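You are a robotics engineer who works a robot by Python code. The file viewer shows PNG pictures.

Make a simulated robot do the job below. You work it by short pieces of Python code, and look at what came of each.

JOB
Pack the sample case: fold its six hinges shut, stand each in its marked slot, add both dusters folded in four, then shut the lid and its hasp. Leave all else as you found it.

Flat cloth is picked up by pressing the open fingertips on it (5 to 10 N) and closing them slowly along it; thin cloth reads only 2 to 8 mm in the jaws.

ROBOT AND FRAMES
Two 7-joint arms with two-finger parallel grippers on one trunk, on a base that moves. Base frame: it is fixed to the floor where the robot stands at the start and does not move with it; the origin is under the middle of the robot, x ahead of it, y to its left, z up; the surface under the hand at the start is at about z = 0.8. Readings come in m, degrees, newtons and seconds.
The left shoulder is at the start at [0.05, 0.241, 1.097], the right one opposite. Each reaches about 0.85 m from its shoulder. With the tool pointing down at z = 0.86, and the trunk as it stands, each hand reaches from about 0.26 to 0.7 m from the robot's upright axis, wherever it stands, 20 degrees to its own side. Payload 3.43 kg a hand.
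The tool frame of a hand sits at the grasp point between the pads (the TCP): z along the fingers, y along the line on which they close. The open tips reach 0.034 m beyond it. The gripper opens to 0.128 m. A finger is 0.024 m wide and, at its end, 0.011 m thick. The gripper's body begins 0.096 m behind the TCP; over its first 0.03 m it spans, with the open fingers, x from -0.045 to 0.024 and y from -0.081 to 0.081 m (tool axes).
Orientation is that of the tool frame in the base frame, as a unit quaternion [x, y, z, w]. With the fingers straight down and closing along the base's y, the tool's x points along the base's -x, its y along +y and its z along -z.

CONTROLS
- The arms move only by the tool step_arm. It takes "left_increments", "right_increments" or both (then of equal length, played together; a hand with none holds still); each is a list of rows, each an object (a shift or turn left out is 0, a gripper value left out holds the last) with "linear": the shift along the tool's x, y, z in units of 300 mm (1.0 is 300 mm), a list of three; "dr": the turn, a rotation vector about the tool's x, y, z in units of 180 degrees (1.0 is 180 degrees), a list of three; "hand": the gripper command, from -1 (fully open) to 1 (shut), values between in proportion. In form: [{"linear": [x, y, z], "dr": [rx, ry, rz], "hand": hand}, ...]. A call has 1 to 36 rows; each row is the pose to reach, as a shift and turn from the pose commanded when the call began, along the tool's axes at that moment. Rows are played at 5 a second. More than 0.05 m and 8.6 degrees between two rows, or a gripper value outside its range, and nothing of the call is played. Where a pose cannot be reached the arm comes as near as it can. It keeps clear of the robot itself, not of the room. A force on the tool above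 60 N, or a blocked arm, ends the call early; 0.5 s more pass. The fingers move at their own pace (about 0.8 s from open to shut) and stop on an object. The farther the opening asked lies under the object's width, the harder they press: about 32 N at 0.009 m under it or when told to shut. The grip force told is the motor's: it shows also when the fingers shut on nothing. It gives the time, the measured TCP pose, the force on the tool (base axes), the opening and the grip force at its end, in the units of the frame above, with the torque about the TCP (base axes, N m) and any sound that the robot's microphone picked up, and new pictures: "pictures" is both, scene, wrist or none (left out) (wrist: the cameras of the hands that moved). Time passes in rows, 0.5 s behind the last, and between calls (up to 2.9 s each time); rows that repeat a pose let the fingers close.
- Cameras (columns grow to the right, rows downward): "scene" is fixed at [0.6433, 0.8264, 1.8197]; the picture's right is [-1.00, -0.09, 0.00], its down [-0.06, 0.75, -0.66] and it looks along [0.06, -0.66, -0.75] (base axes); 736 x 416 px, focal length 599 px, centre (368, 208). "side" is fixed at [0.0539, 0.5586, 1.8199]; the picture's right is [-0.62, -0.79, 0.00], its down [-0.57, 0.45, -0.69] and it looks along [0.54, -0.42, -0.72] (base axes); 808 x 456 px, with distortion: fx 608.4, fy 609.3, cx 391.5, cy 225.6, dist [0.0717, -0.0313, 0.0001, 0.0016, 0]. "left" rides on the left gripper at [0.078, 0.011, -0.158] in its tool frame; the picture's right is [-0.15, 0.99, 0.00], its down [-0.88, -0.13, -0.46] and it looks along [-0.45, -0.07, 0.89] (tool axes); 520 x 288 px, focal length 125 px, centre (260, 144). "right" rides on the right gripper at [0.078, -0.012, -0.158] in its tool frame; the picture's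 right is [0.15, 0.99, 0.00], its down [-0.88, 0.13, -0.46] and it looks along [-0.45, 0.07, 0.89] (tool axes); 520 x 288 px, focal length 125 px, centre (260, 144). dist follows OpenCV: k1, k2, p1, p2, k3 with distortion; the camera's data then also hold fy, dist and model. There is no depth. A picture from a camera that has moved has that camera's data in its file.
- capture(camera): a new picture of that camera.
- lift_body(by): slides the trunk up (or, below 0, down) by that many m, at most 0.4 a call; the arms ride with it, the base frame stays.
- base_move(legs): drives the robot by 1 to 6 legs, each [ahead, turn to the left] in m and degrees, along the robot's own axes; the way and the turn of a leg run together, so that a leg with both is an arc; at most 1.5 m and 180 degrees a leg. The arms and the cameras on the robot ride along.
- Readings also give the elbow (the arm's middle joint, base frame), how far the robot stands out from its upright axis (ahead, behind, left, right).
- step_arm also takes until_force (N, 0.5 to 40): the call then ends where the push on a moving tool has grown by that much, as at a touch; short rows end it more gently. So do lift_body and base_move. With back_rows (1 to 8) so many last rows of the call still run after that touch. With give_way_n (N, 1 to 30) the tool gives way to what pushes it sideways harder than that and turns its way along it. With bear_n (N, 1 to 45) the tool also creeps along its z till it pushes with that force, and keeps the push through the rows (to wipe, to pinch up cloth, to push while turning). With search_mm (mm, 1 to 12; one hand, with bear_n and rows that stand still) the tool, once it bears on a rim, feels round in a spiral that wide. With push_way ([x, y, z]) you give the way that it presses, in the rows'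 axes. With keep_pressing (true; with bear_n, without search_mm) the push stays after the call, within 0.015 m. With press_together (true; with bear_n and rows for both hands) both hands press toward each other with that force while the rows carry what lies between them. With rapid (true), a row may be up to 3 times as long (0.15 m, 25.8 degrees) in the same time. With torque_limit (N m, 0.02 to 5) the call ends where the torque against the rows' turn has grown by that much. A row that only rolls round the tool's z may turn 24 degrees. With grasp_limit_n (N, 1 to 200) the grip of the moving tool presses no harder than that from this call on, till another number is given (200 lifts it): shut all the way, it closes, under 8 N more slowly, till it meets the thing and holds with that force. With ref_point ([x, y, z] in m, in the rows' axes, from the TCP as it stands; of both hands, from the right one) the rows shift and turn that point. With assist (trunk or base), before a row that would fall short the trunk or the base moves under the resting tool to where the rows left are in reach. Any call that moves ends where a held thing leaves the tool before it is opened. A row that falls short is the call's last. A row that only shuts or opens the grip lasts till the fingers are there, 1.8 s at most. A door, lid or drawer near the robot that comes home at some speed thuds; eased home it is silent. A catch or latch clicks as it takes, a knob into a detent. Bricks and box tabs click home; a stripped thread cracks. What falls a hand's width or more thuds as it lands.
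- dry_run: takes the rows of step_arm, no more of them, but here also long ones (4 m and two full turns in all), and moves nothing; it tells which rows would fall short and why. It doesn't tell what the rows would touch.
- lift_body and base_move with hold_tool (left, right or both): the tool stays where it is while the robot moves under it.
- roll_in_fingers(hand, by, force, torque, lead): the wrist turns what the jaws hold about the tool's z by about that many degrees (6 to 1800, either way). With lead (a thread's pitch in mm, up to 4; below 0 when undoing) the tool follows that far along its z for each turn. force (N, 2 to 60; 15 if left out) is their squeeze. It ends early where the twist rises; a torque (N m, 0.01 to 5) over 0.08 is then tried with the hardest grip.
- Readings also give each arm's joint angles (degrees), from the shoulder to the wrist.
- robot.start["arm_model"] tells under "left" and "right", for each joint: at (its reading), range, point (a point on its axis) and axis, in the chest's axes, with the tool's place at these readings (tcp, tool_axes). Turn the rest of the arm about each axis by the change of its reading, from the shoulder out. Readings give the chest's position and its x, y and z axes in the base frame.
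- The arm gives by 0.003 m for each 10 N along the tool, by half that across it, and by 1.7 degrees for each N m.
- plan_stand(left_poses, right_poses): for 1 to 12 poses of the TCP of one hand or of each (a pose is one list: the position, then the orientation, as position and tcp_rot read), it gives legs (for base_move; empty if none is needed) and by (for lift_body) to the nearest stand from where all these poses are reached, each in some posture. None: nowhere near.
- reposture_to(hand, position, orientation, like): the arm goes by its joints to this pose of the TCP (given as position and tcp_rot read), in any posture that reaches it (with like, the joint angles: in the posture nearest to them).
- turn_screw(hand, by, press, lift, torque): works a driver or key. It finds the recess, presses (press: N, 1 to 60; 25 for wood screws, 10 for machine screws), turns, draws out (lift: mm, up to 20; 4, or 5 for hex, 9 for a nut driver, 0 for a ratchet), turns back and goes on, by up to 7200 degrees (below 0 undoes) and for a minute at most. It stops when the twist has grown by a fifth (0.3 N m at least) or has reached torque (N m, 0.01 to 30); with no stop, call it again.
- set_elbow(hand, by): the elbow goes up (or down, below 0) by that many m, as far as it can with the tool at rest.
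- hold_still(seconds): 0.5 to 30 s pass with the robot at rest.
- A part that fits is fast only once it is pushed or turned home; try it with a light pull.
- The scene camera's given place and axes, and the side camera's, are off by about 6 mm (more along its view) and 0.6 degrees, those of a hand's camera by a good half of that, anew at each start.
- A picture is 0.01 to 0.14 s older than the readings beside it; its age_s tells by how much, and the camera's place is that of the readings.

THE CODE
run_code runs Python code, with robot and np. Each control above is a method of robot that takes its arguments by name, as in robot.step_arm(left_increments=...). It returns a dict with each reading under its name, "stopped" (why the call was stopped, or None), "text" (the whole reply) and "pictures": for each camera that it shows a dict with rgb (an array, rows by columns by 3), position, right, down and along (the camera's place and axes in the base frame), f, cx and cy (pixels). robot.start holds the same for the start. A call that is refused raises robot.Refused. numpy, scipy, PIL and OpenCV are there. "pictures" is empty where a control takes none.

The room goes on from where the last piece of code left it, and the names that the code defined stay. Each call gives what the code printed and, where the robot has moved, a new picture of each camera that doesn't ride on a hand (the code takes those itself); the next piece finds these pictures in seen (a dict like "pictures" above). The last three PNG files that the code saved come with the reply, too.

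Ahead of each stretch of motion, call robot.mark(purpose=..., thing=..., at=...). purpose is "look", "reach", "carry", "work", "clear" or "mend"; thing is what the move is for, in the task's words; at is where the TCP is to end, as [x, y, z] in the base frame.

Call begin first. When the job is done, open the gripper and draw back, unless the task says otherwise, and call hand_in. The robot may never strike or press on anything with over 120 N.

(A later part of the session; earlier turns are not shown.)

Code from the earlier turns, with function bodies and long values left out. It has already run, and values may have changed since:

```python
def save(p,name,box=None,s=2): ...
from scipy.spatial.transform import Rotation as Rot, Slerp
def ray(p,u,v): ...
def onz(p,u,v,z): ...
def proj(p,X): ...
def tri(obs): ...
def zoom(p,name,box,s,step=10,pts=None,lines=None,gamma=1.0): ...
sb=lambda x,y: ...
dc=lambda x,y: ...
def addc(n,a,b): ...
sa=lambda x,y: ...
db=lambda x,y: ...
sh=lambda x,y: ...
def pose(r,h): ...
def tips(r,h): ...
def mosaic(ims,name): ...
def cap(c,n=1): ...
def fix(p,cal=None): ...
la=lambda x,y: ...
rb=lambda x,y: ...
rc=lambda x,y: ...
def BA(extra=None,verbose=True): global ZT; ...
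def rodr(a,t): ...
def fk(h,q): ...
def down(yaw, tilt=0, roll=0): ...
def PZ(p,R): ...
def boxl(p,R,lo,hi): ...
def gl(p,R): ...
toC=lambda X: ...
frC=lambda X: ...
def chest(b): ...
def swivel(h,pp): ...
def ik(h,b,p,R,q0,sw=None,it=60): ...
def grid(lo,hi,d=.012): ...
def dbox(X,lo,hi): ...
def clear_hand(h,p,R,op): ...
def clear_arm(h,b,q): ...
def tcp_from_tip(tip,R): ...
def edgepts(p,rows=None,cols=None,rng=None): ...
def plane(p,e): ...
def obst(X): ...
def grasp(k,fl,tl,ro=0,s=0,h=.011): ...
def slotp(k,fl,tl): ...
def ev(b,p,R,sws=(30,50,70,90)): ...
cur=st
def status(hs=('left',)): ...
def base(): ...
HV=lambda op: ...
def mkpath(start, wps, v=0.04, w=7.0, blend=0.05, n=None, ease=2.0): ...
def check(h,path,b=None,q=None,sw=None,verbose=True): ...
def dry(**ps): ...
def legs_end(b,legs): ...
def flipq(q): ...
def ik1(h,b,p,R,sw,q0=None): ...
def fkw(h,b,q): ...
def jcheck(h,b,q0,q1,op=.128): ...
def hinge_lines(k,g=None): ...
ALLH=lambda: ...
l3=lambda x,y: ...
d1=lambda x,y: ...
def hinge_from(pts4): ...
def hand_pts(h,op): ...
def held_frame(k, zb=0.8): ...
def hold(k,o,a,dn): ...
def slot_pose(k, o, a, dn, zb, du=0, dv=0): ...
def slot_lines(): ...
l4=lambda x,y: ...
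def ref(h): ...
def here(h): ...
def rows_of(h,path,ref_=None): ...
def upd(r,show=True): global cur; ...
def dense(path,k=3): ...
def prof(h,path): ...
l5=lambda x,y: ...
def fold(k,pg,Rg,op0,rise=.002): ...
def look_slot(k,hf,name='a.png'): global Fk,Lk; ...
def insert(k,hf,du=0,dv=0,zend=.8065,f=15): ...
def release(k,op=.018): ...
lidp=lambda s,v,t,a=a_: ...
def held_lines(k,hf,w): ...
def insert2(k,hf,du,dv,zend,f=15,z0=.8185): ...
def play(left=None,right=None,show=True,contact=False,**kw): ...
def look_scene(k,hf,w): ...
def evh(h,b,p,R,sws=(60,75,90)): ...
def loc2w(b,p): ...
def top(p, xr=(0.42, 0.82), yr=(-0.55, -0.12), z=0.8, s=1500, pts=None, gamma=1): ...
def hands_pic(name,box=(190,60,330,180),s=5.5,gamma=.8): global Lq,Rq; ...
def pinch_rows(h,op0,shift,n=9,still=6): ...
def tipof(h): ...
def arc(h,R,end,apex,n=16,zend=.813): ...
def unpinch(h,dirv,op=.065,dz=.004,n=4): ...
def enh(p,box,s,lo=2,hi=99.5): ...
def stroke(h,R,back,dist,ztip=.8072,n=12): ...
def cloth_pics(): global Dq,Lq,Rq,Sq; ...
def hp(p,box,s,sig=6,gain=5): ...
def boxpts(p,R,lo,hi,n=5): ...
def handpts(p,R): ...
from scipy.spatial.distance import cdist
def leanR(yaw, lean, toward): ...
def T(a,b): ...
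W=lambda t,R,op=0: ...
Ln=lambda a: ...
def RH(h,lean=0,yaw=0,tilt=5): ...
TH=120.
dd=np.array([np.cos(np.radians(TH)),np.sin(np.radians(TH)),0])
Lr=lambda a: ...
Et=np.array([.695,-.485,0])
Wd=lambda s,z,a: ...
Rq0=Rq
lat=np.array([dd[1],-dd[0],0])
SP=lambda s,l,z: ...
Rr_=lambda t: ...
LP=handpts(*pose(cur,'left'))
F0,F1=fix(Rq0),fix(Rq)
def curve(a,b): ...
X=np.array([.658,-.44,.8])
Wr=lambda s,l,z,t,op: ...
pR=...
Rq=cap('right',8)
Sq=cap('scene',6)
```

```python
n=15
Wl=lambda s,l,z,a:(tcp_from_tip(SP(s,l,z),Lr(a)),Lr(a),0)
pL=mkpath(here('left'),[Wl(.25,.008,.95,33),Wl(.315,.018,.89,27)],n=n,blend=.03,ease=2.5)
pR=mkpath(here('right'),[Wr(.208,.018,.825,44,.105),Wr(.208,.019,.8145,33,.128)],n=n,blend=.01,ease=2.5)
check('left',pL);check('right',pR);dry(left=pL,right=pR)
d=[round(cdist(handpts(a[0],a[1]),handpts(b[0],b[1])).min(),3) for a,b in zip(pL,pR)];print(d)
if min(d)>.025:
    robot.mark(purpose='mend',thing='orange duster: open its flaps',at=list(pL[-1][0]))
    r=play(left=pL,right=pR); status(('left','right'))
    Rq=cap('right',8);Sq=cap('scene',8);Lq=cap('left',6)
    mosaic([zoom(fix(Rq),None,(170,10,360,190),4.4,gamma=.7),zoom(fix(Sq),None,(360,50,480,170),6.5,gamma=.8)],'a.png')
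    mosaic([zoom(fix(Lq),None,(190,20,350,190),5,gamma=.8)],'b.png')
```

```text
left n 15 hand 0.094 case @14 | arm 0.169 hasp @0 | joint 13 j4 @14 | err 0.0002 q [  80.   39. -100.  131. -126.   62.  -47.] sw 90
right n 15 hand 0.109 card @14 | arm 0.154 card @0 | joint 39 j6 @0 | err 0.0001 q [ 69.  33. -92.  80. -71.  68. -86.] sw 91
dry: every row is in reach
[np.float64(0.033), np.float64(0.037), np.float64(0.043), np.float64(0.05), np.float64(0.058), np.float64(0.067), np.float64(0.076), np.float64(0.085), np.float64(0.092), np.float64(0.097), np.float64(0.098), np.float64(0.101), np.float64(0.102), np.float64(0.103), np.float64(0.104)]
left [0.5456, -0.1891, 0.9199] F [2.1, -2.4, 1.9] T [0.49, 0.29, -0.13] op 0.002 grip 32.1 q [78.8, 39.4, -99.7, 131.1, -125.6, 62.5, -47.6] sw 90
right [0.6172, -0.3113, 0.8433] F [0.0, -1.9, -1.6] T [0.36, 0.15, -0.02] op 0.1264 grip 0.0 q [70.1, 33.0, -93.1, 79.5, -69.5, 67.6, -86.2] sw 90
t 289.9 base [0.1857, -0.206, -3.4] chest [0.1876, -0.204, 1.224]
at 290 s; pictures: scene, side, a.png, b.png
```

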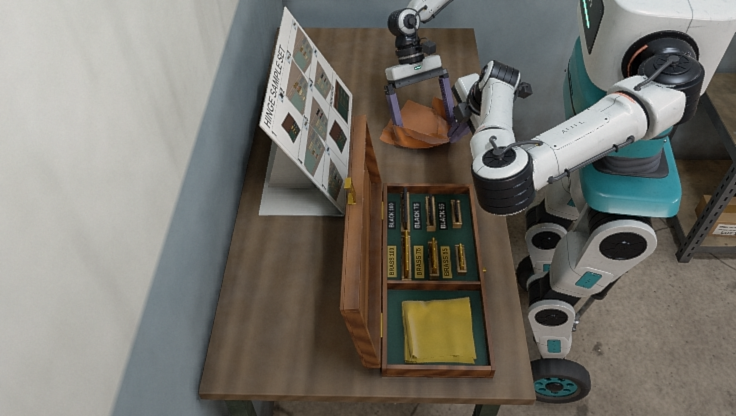

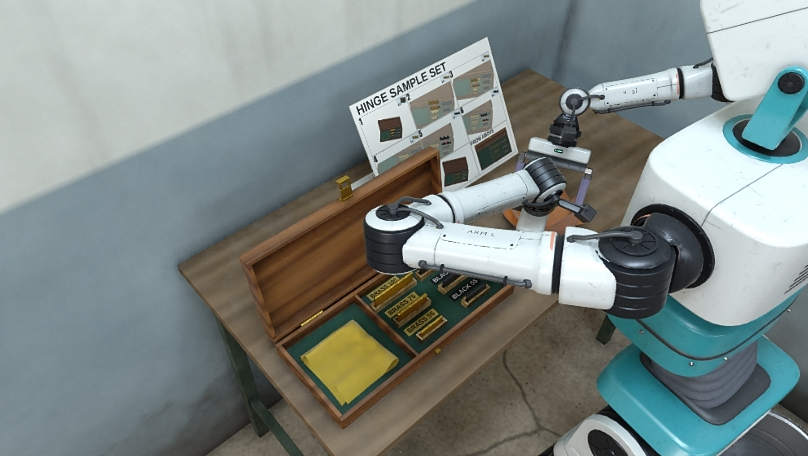

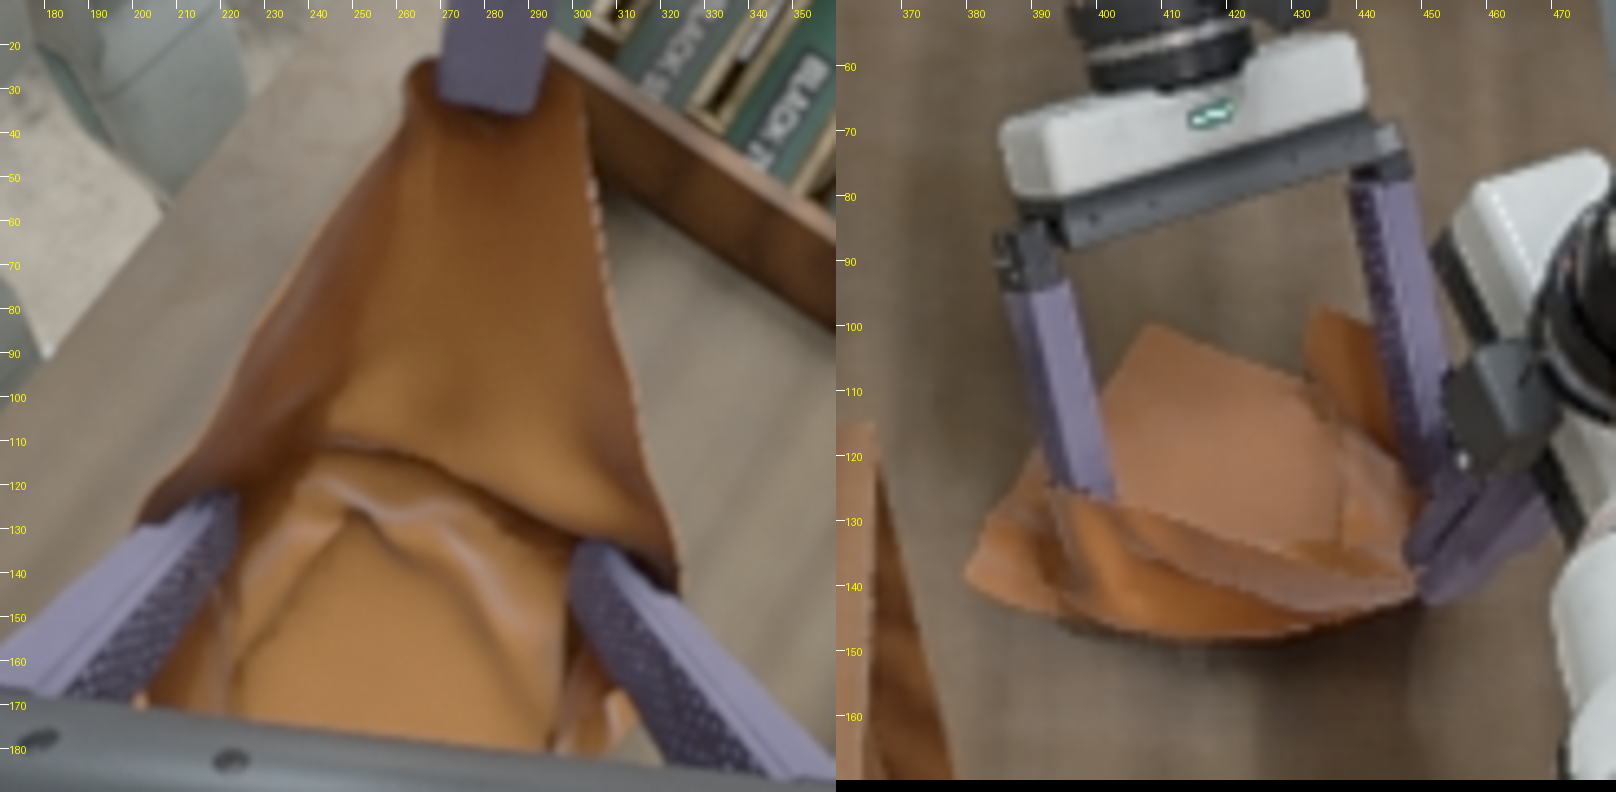

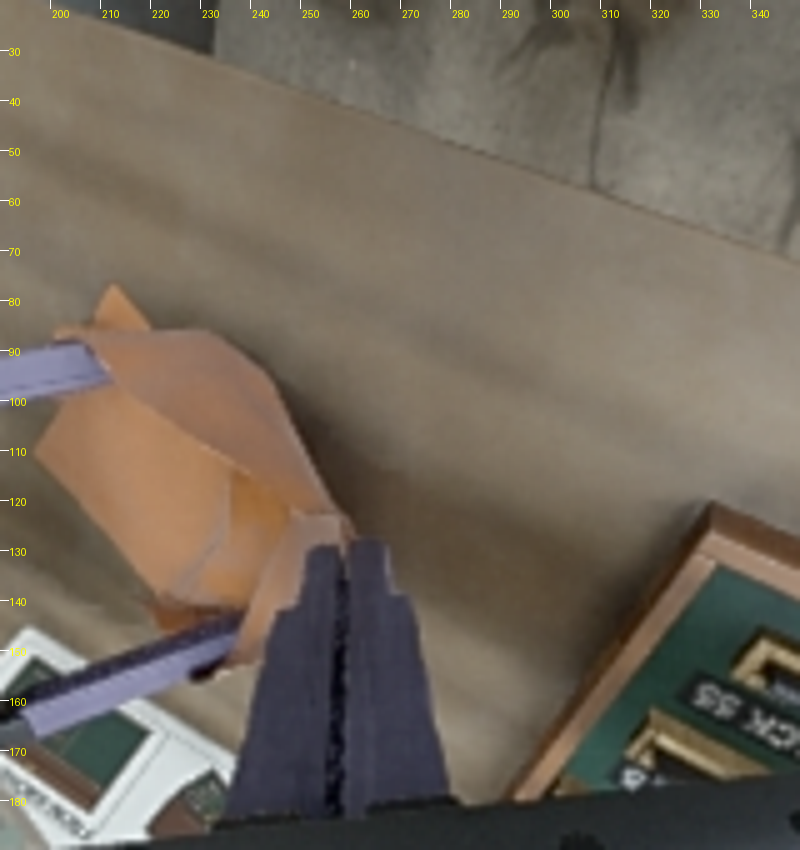

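```python
n=11
pL=mkpath(here('left'),[Wl(.345,.016,.855,25),Wl(.366,.012,.818,22)],n=n,blend=.02,ease=2.5)
pR=mkpath(here('right'),[Wr(.205,.014,.826,31,.128),Wr(.205,-.022,.83,28,.128)],n=n,blend=.008,ease=2.5)
check('left',pL);check('right',pR);dry(left=pL,right=pR)
d=[round(cdist(handpts(a[0],a[1]),handpts(b[0],b[1])).min(),3) for a,b in zip(pL,pR)];print(min(d))
if min(d)>.025:
    robot.mark(purpose='mend',thing='orange duster: open its flaps',at=list(pR[-1][0]))
    r=play(left=pL,right=pR); status(('left','right'))
    Rq=cap('right',8);Sq=cap('scene',8);Lq=cap('left',6)
    mosaic([zoom(fix(Rq),None,(170,10,360,190),4.4,gamma=.7),zoom(fix(Sq),None,(360,60,490,190),6,gamma=.8)],'a.png')
    mosaic([zoom(fix(Lq),None,(120,0,320,190),5,gamma=.8)],'b.png')
```

```text
left n 11 hand 0.021 case @10 | arm 0.191 hasp @0 | joint 12 j4 @4 | err 0.0001 q [  71.   43. -107.  131. -135.   61.  -48.] sw 90
right n 11 hand 0.110 card @0 | arm 0.178 card @0 | joint 47 j6 @2 | err 0.0001 q [ 74.  41. -96.  95. -76.  66. -76.] sw 88
dry: every row is in reach
0.103
left [0.5164, -0.1505, 0.8496] F [0.1, -1.5, 2.4] T [0.29, 0.03, -0.01] op 0.002 grip 31.9 q [71.7, 42.6, -107.3, 130.9, -135.6, 60.8, -47.4] sw 89
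right [0.5823, -0.332, 0.8605] F [0.8, 0.2, -1.1] T [0.15, 0.51, 0.18] op 0.1264 grip 0.0 q [73.3, 40.7, -95.6, 94.7, -76.0, 65.6, -76.2] sw 88
t 292.7 base [0.1857, -0.206, -3.4] chest [0.1877, -0.2039, 1.2242]
at 293 s; pictures: scene, side, a.png, b.png
```

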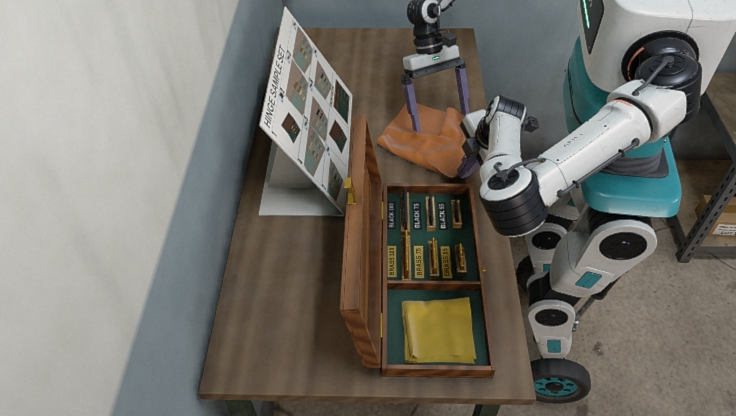

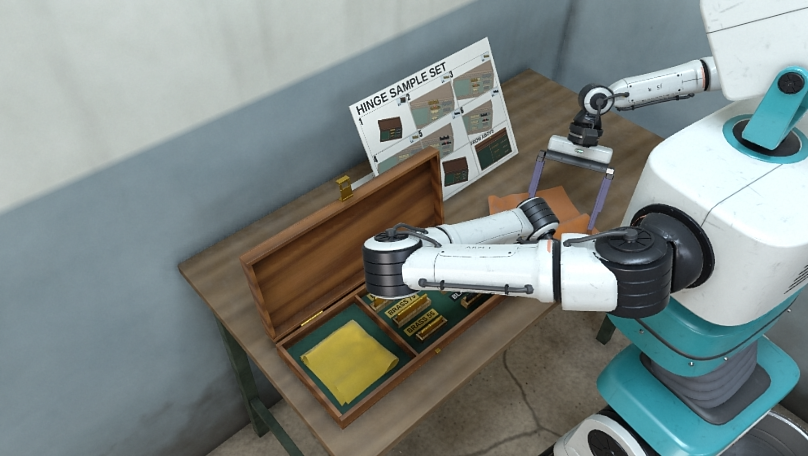

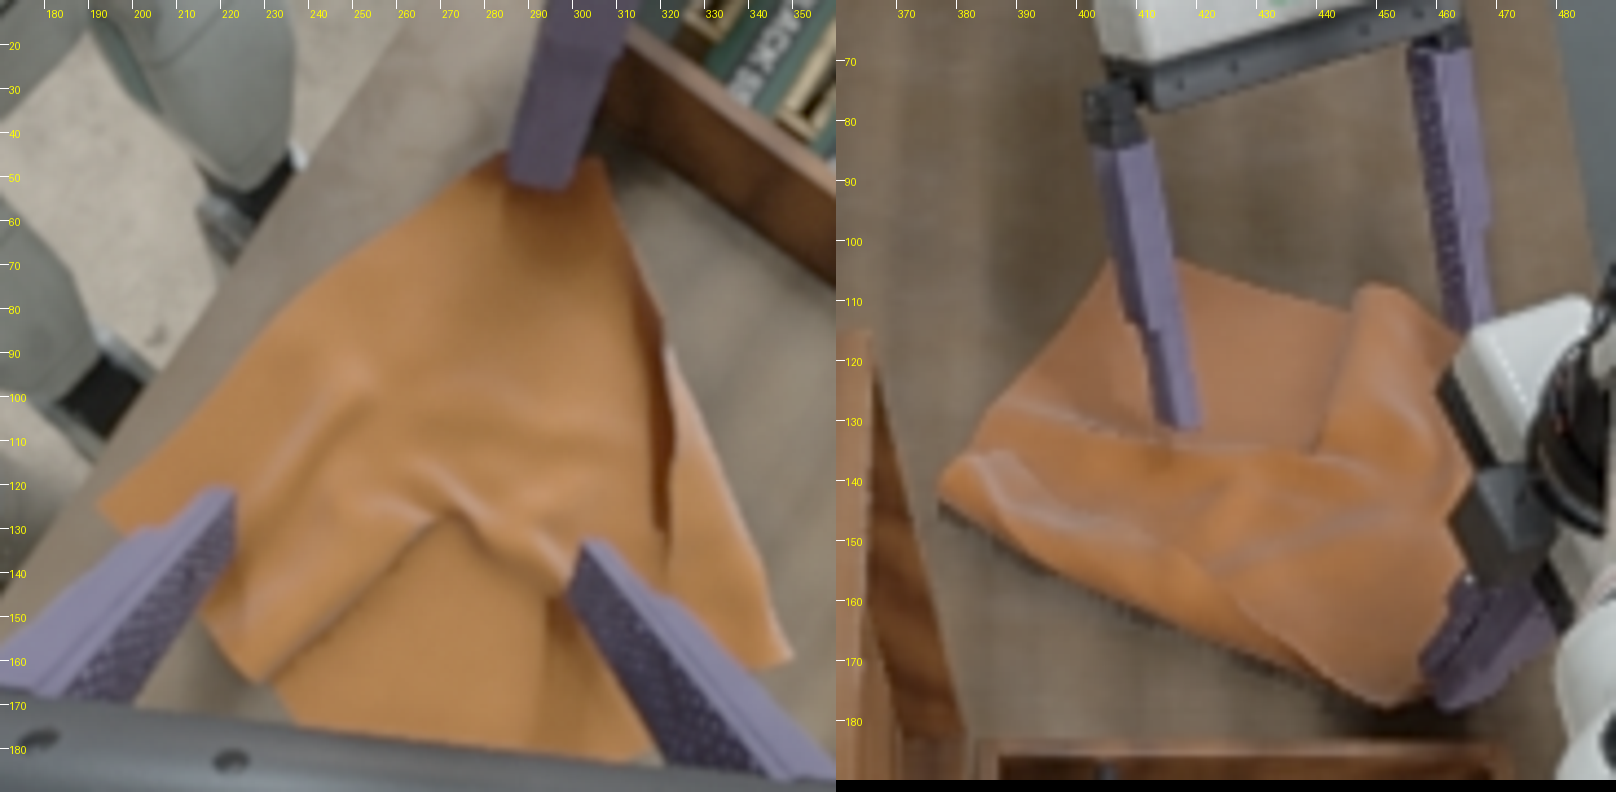

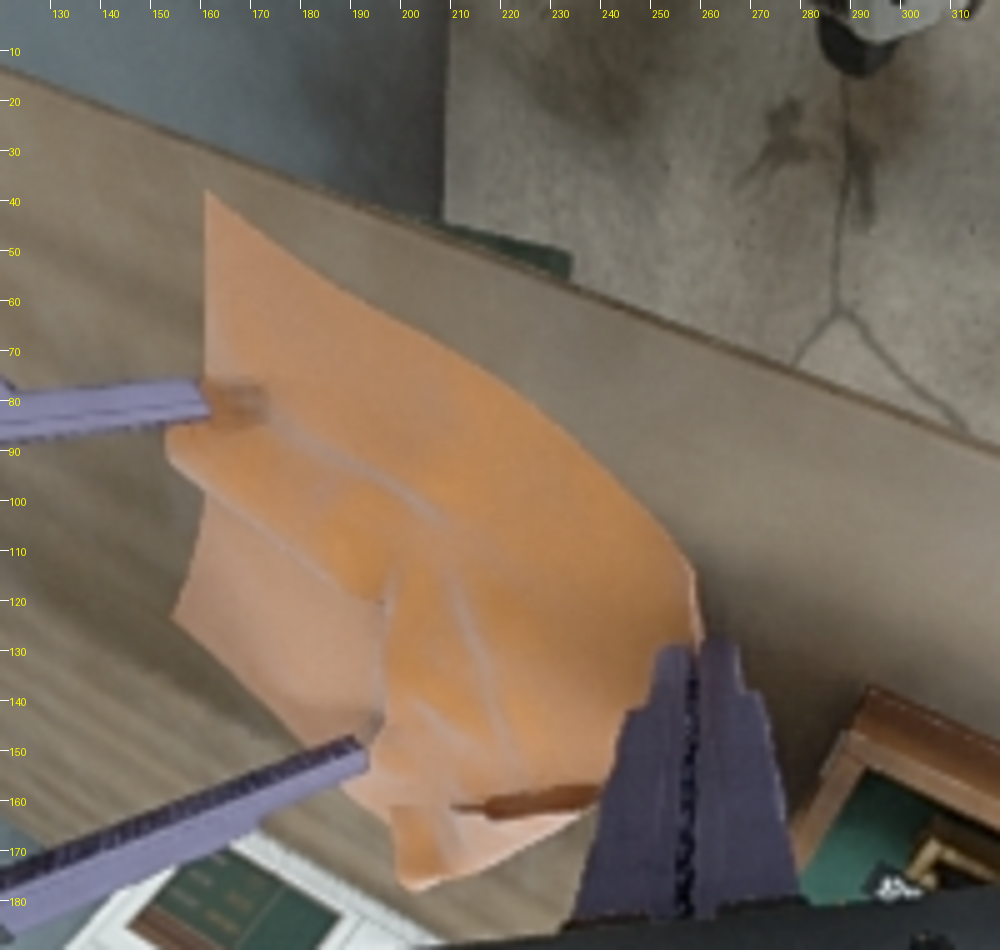

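```python
FL,FR=fix(Lq),fix(Rq)
X,e=tri([(FL,160.8,37.5),(FR,191.5,124.5)]);print(X.round(4),e)
print(onz(FL,160.8,37.5,.801).round(4),onz(FR,191.5,124.5,.801).round(4))
mosaic([top(Lq,xr=(.43,.76),yr=(-.48,-.12),s=2100,gamma=.8),top(Rq,xr=(.43,.76),yr=(-.48,-.12),s=2100,gamma=.8)],'a.png')
```

```text
[ 0.4608 -0.3802  0.8002] [array([-0.2, -0.3]), array([0.2, 0. ])]
[ 0.4608 -0.3787  0.801 ] [ 0.4608 -0.3803  0.801 ]
at 293 s; pictures: a.png
```

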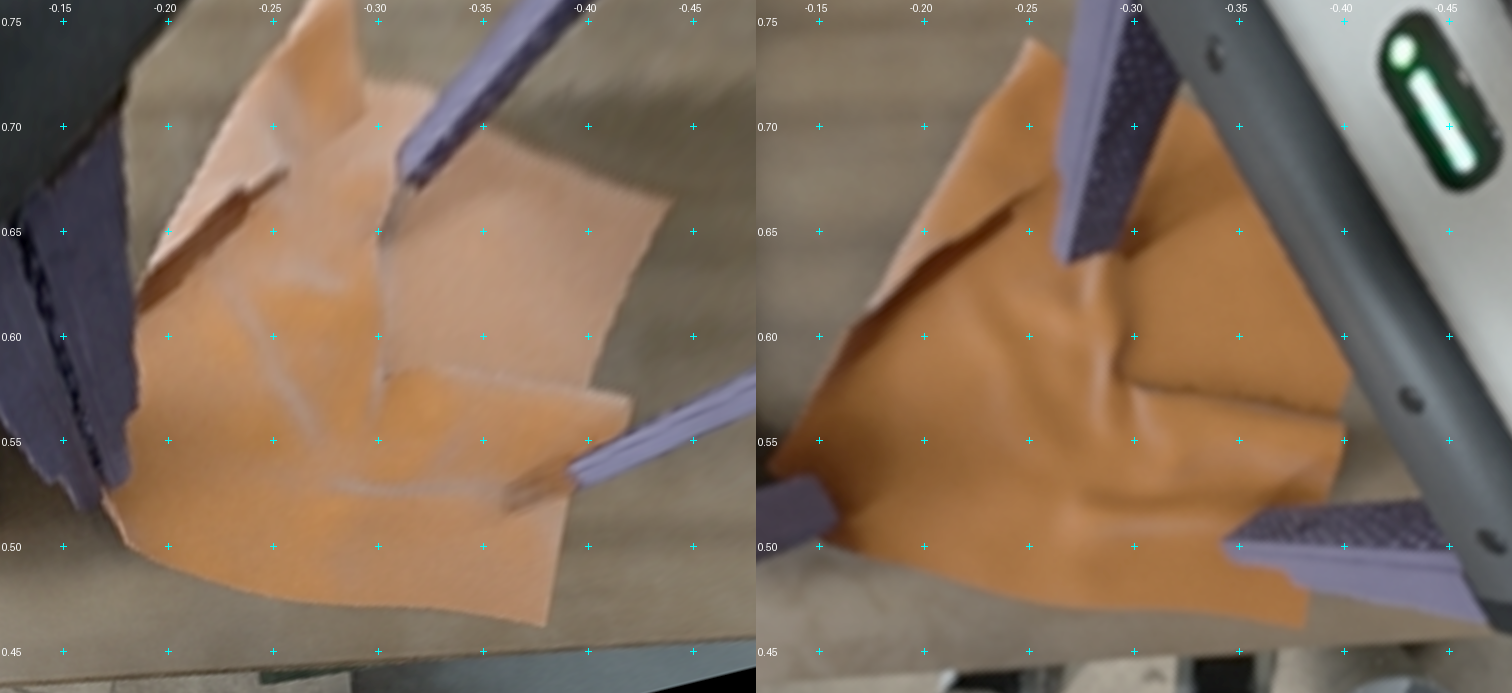

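```python
RC_=down(-54); tC=np.array([.4780,-.3678,.8055]); t0=tipof('right')
pR=mkpath(here('right'),[(tcp_from_tip(t0+[-.015,-.012,.025],down(-58,20)),down(-58,20),.10),(tcp_from_tip(tC+[.004,0,.042],RC_),RC_,.032),(tcp_from_tip(tC,RC_),RC_,.032)],v=.018,w=5,blend=.02,ease=2)
check('right',pR);dry(right=pR); LP=handpts(*pose(cur,'left')); d=min(cdist(LP,handpts(p,R)).min() for p,R,_ in pR);print(d)
if d>.025:
    robot.mark(purpose='mend',thing='orange duster: pinch the second corner',at=list(pR[-1][0]))
    r=play(right=pR,contact=True)
    r=play(right=pinch_rows('right',.032,[0,0,0],n=6,still=4),bear_n=7,contact=True); status(('left','right'))
    Rq=cap('right',8);Lq=cap('left',6)
    mosaic([zoom(fix(Rq),None,(200,40,400,190),4.4,gamma=.8),zoom(fix(Lq),None,(120,0,270,150),4.4,gamma=.8)],'a.png')
```

```text
right n 12 hand 0.154 card @0 | arm 0.233 card @0 | joint 14 j4 @8 | err 0.0001 q [  79.   41. -111.  128. -115.   73.  -38.] sw 84
dry: every row is in reach
0.0953080048171929
left [0.5166, -0.1505, 0.85] F [-0.1, -2.5, 2.2] T [0.29, 0.15, 0.03] op 0.002 grip 32.1 q [71.9, 42.7, -107.2, 131.0, -135.4, 60.9, -47.4] sw 89
right [0.4787, -0.3664, 0.8353] F [-0.9, 1.2, 7.4] T [-0.23, -0.24, 0.03] op 0.0016 grip 14.9 q [78.1, 41.2, -111.0, 127.0, -115.3, 73.0, -38.1] sw 84
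t 303.2 base [0.1857, -0.206, -3.4] chest [0.1873, -0.2037, 1.2231]
at 303 s; pictures: scene, side, a.png
```

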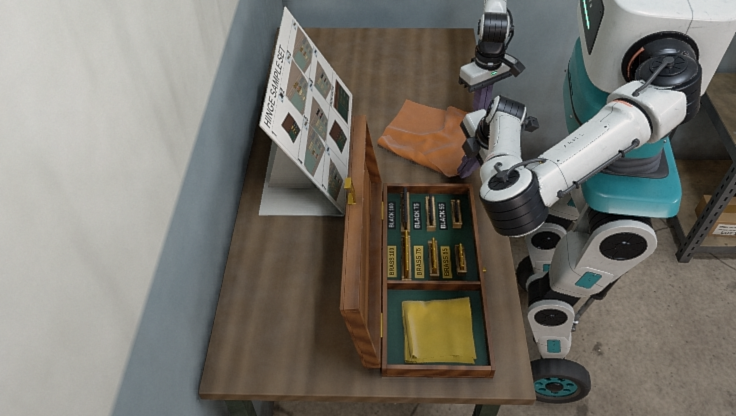

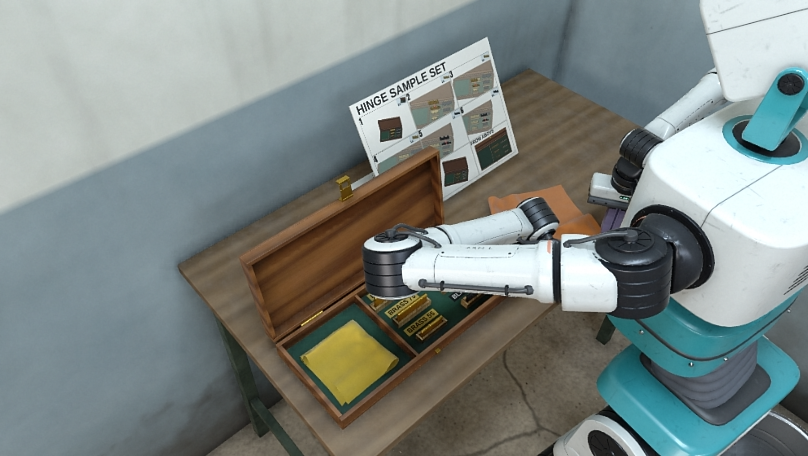

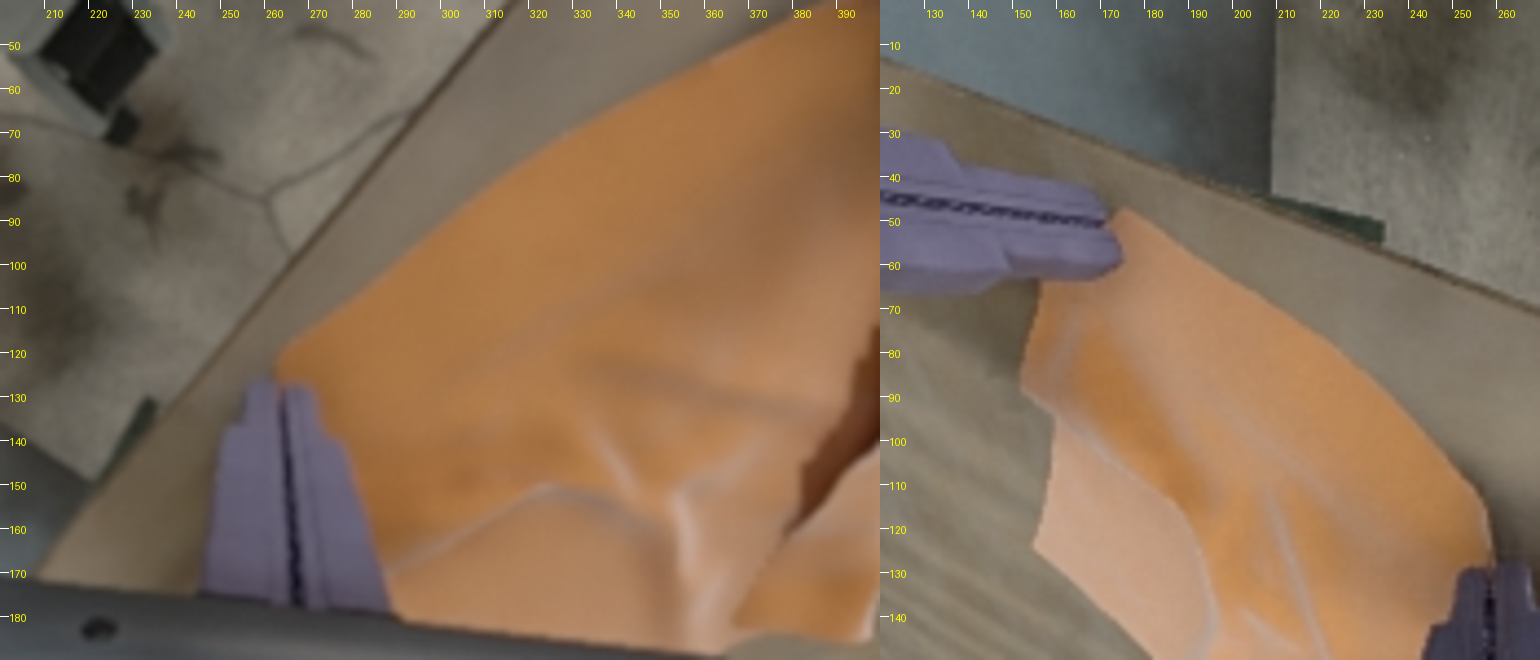

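```python
YL,YR=-.262,-.467
P_={};Q_={}
for h,y in(('left',YL),('right',YR)):
    p,R=pose(cur,h); t0=tipof(h); R1=RH(h,tilt=32)
    mid=Slerp([0,1],Rot.concatenate([R,R1]))
    e=np.array([.54,y,1.07])
    P_[h]=mkpath((p,R,0),[(tcp_from_tip(t0+(e-t0)*[.15,.15,.25],mid(.2)),mid(.2),0),(tcp_from_tip(e,R1),R1,0)],n=16,blend=.04,ease=3)
    q=check(h,P_[h])
    Wp=lambda x,z,l,t=32:(tcp_from_tip([x,y,z],RH(h,l,tilt=t)),RH(h,l,tilt=t),0)
    Q_[h]=mkpath(P_[h][-1],[Wp(.555,1.035,0),Wp(.60,1.005,0),Wp(.675,.925,0,28),Wp(.62,.875,5,22),Wp(.555,.822,10,15)],v=.02,blend=.02)
    check(h,Q_[h],q=q)
dry(**P_)
print([round(np.linalg.norm((a[0]+a[1].apply([0,0,.034]))-(b[0]+b[1].apply([0,0,.034]))),3) for a,b in zip(P_['left'],P_['right'])])
print(min(cdist(handpts(a[0],a[1]),handpts(b[0],b[1])).min() for a,b in zip(P_['left']+Q_['left'],P_['right']+Q_['right'])))
```

```text
left n 16 hand 0.023 case @0 | arm 0.197 hasp @7 | joint 11 j4 @3 | err 0.0001 q [ 91.  34. -76. 121. -82.  70.   2.] sw 97
left n 21 hand 0.072 lid @11 | arm 0.104 lid @11 | joint 23 j4 @0 | err 0.0002 q [  73.   20. -101.  113. -124.   68.   12.] sw 94
right n 16 hand 0.224 case @0 | arm 0.313 case @0 | joint 13 j4 @4 | err 0.0002 q [101.  79. -87. 114. -56.  83. -56.] sw 96
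right n 21 hand 0.171 card @11 | arm 0.299 card @11 | joint 23 j4 @20 | err 0.0001 q [  80.   71. -108.  121. -106.   50.  -41.] sw 78
dry: every row is in reach
[np.float64(0.21), np.float64(0.21), np.float64(0.209), np.float64(0.207), np.float64(0.206), np.float64(0.205), np.float64(0.205), np.float64(0.204), np.float64(0.204), np.float64(0.204), np.float64(0.204), np.float64(0.204), np.float64(0.204), np.float64(0.205), np.float64(0.205), np.float64(0.205)]
0.09520097579975792
at 303 s; pictures: scene, side
```

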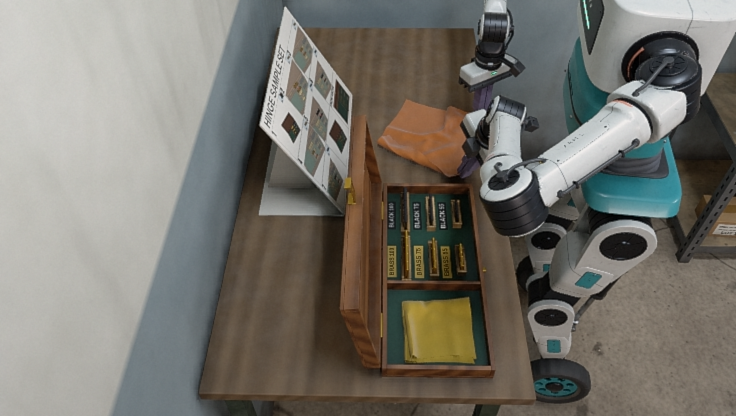

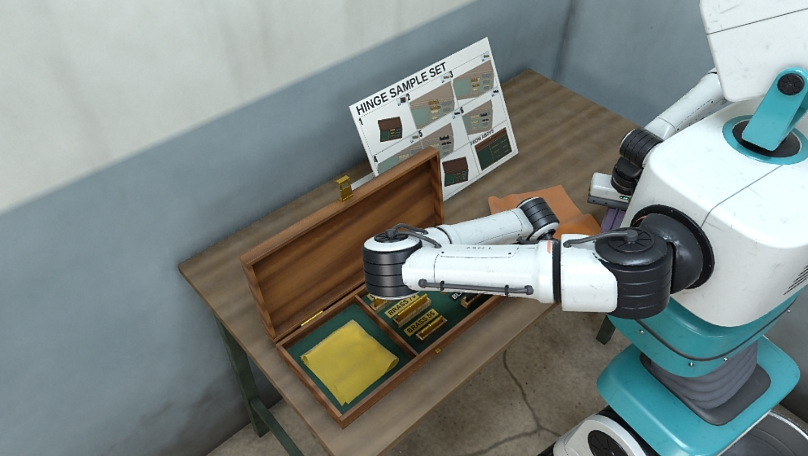

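```python
robot.mark(purpose='mend',thing='orange duster: hang it flat by two corners',at=list(P_['left'][-1][0]))
r=play(**P_); status(('left','right'))
Lq=cap('left',8);Sq=cap('scene',8);Rq=cap('right',8);Dq=cap('side',6)
mosaic([zoom(fix(Sq),None,(400,0,510,170),5.2,gamma=.8),zoom(fix(Dq),None,(540,90,680,260),5.2,gamma=.8)],'a.png')
mosaic([zoom(fix(Lq),None,(190,0,330,190),4.8,gamma=.8),zoom(fix(Rq),None,(190,0,330,190),4.8,gamma=.8)],'b.png')
```

```text
right off target by [-0.0012  0.0011 -0.0015] 0.4
left [0.5401, -0.2442, 1.0988] F [2.3, -1.3, 0.6] T [0.15, 0.33, -0.41] op 0.002 grip 32.0 q [90.8, 33.9, -76.0, 121.3, -83.0, 69.9, 1.9] sw 97
right [0.5388, -0.4839, 1.0973] F [0.9, -1.1, -2.3] T [0.28, 0.18, 0.08] op 0.0016 grip 14.6 q [96.7, 79.3, -83.5, 115.2, -56.9, 83.2, -55.4] sw 96
t 306.9 base [0.1857, -0.206, -3.4] chest [0.1877, -0.2037, 1.2253]
at 308 s; pictures: scene, side, a.png, b.png
```

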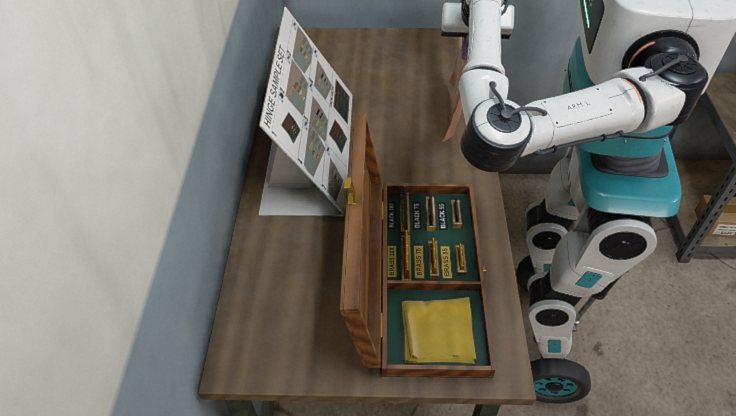

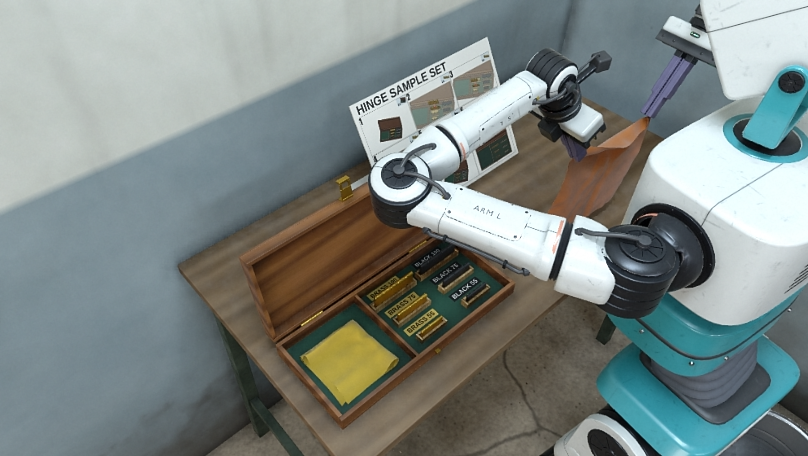

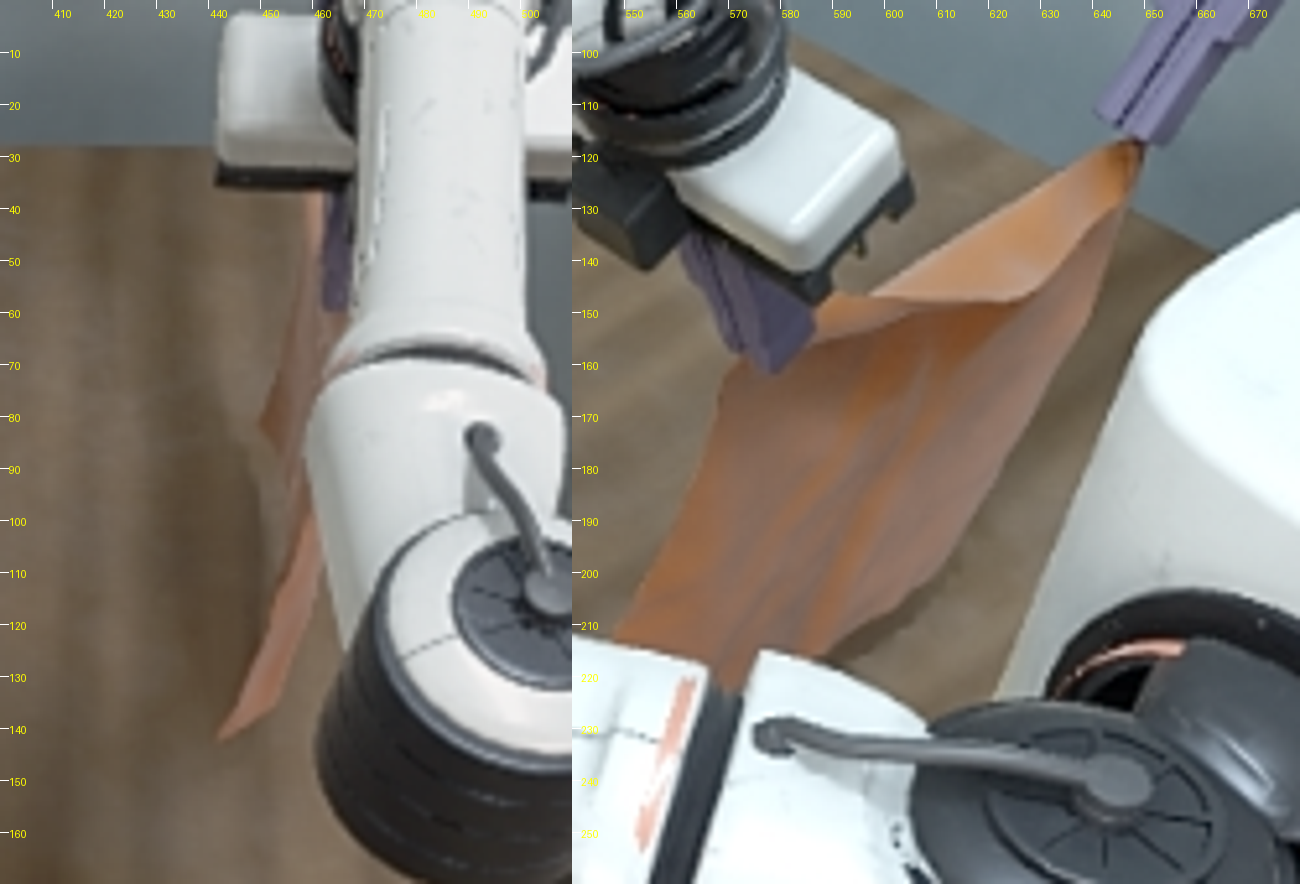

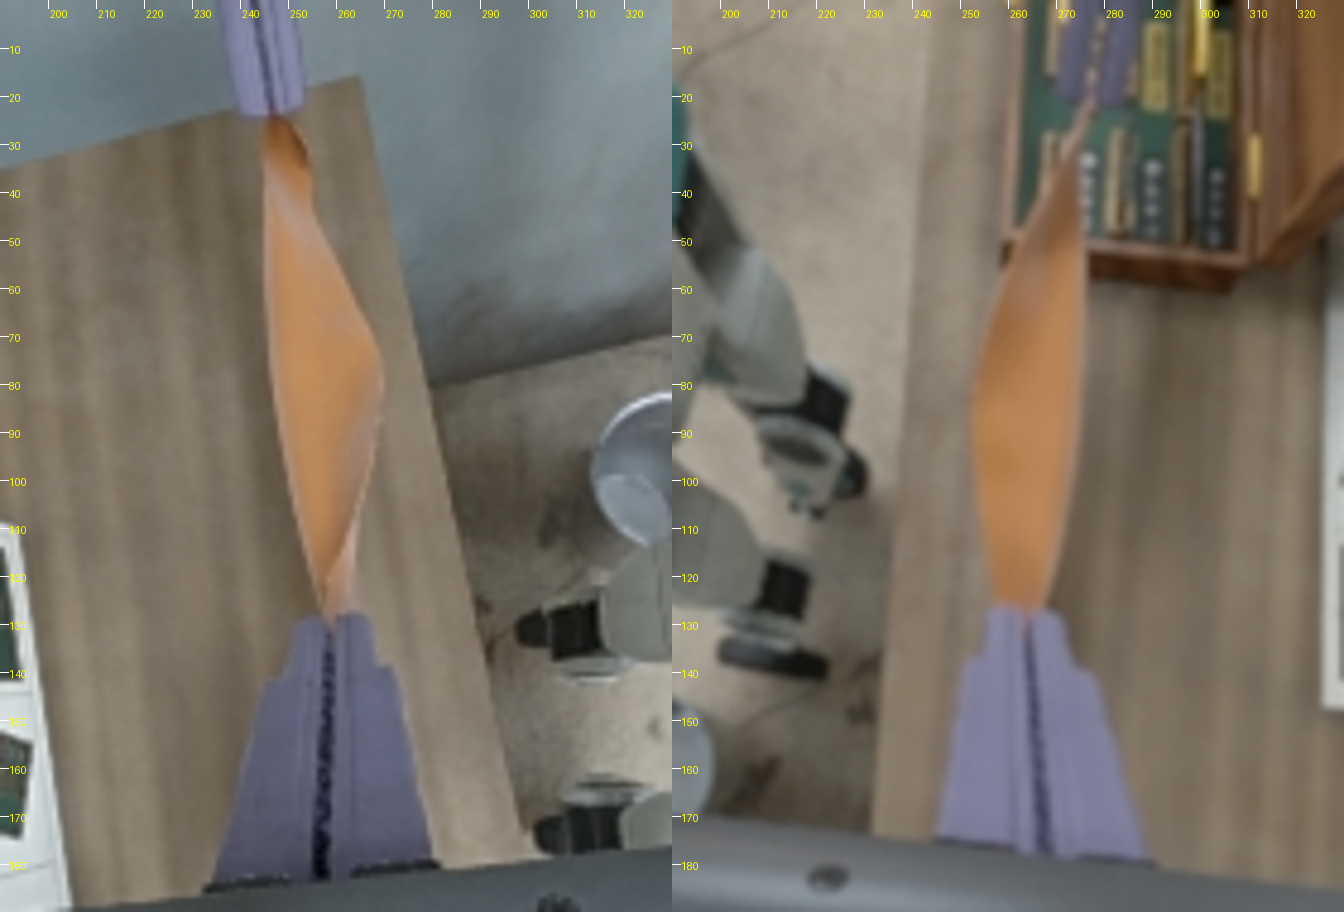

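```python
FS,FL,FD,FR=fix(Sq),fix(Lq),fix(Dq),fix(Rq)
for z in(.81,.825,.84): print(z,onz(FS,442,142.5,z).round(3),onz(FS,450,81,z).round(3),onz(FD,607,202,z).round(3))
print(tri([(FS,450,81),(FD,607,202)]))
pts=[tri([(FL,269.5,78),(FR,253,84),(FD,627,147.5)])]
print(pts, tipof('left'),tipof('right'))
```

```text
0.81 [ 0.572 -0.267  0.81 ] [ 0.552 -0.514  0.81 ] [ 0.555 -0.468  0.81 ]
0.825 [ 0.574 -0.251  0.825] [ 0.553 -0.494  0.825] [ 0.547 -0.452  0.825]
0.84 [ 0.575 -0.235  0.84 ] [ 0.555 -0.474  0.84 ] [ 0.54  -0.437  0.84 ]
(array([ 0.55142605, -0.46084332,  0.83425423]), [array([1.2, 5. ]), array([ 1.9, -5.5])])
[(array([ 0.51018153, -0.37265884,  1.0477366 ]), [array([ 0.5, -1.6]), array([ 0.4, -0.2]), array([-1. ,  0.8])])] [ 0.54015951 -0.26226864  1.0699986 ] [ 0.5388989  -0.46599976  1.06839374]
at 308 s; pictures: none, as the robot has not moved
```

```python
YL,YR=-.2565,-.4725
Q_={}
for h,y in(('left',YL),('right',YR)):
    Wp=lambda x,z,l,t=32:(tcp_from_tip([x,y,z],RH(h,l,tilt=t)),RH(h,l,tilt=t),0)
    Q_[h]=mkpath(here(h),[Wp(.50,1.062,0),Wp(.525,1.036,0),Wp(.575,1.016,0),Wp(.635,.968,0,30),Wp(.672,.928,0,28)],n=19,blend=.02,ease=2.5)
    check(h,Q_[h])
dry(**Q_)
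robot.mark(purpose='work',thing='orange duster: first fold',at=list(Q_['left'][-1][0]))
r=play(**Q_); status(('left','right'))
Lq=cap('left',8);Sq=cap('scene',8);Rq=cap('right',8);Dq=cap('side',6)
mosaic([top(Lq,xr=(.48,.76),yr=(-.54,-.19),s=2100,gamma=.8),top(Rq,xr=(.48,.76),yr=(-.54,-.19),s=2100,gamma=.8)],'a.png')
mosaic([zoom(fix(Sq),None,(370,40,490,170),6,gamma=.8),zoom(fix(Dq),None,(490,120,640,260),5.5,gamma=.8)],'b.png')
```

```text
left n 19 hand 0.065 lid @18 | arm 0.105 lid @18 | joint 16 j4 @3 | err 0.0002 q [ 79.  27. -85.  91. -89.  64. -25.] sw 97
right n 19 hand 0.172 card @18 | arm 0.301 card @18 | joint 23 j4 @3 | err 0.0001 q [ 84.  57. -92.  85. -66.  72. -71.] sw 87
dry: every row is in reach
left [0.6721, -0.2413, 0.9579] F [1.8, -2.7, 0.3] T [-0.3, 0.32, -0.07] op 0.002 grip 32.1 q [79.0, 26.8, -85.4, 91.2, -88.1, 64.3, -25.5] sw 97
right [0.6723, -0.488, 0.9574] F [-1.5, 1.1, -0.4] T [0.1, -0.27, 0.06] op 0.0016 grip 15.0 q [86.7, 56.4, -95.7, 84.7, -64.3, 71.0, -71.4] sw 85
t 312.0 base [0.1857, -0.206, -3.4] chest [0.1877, -0.204, 1.2236]
at 312 s; pictures: scene, side, a.png, b.png
```

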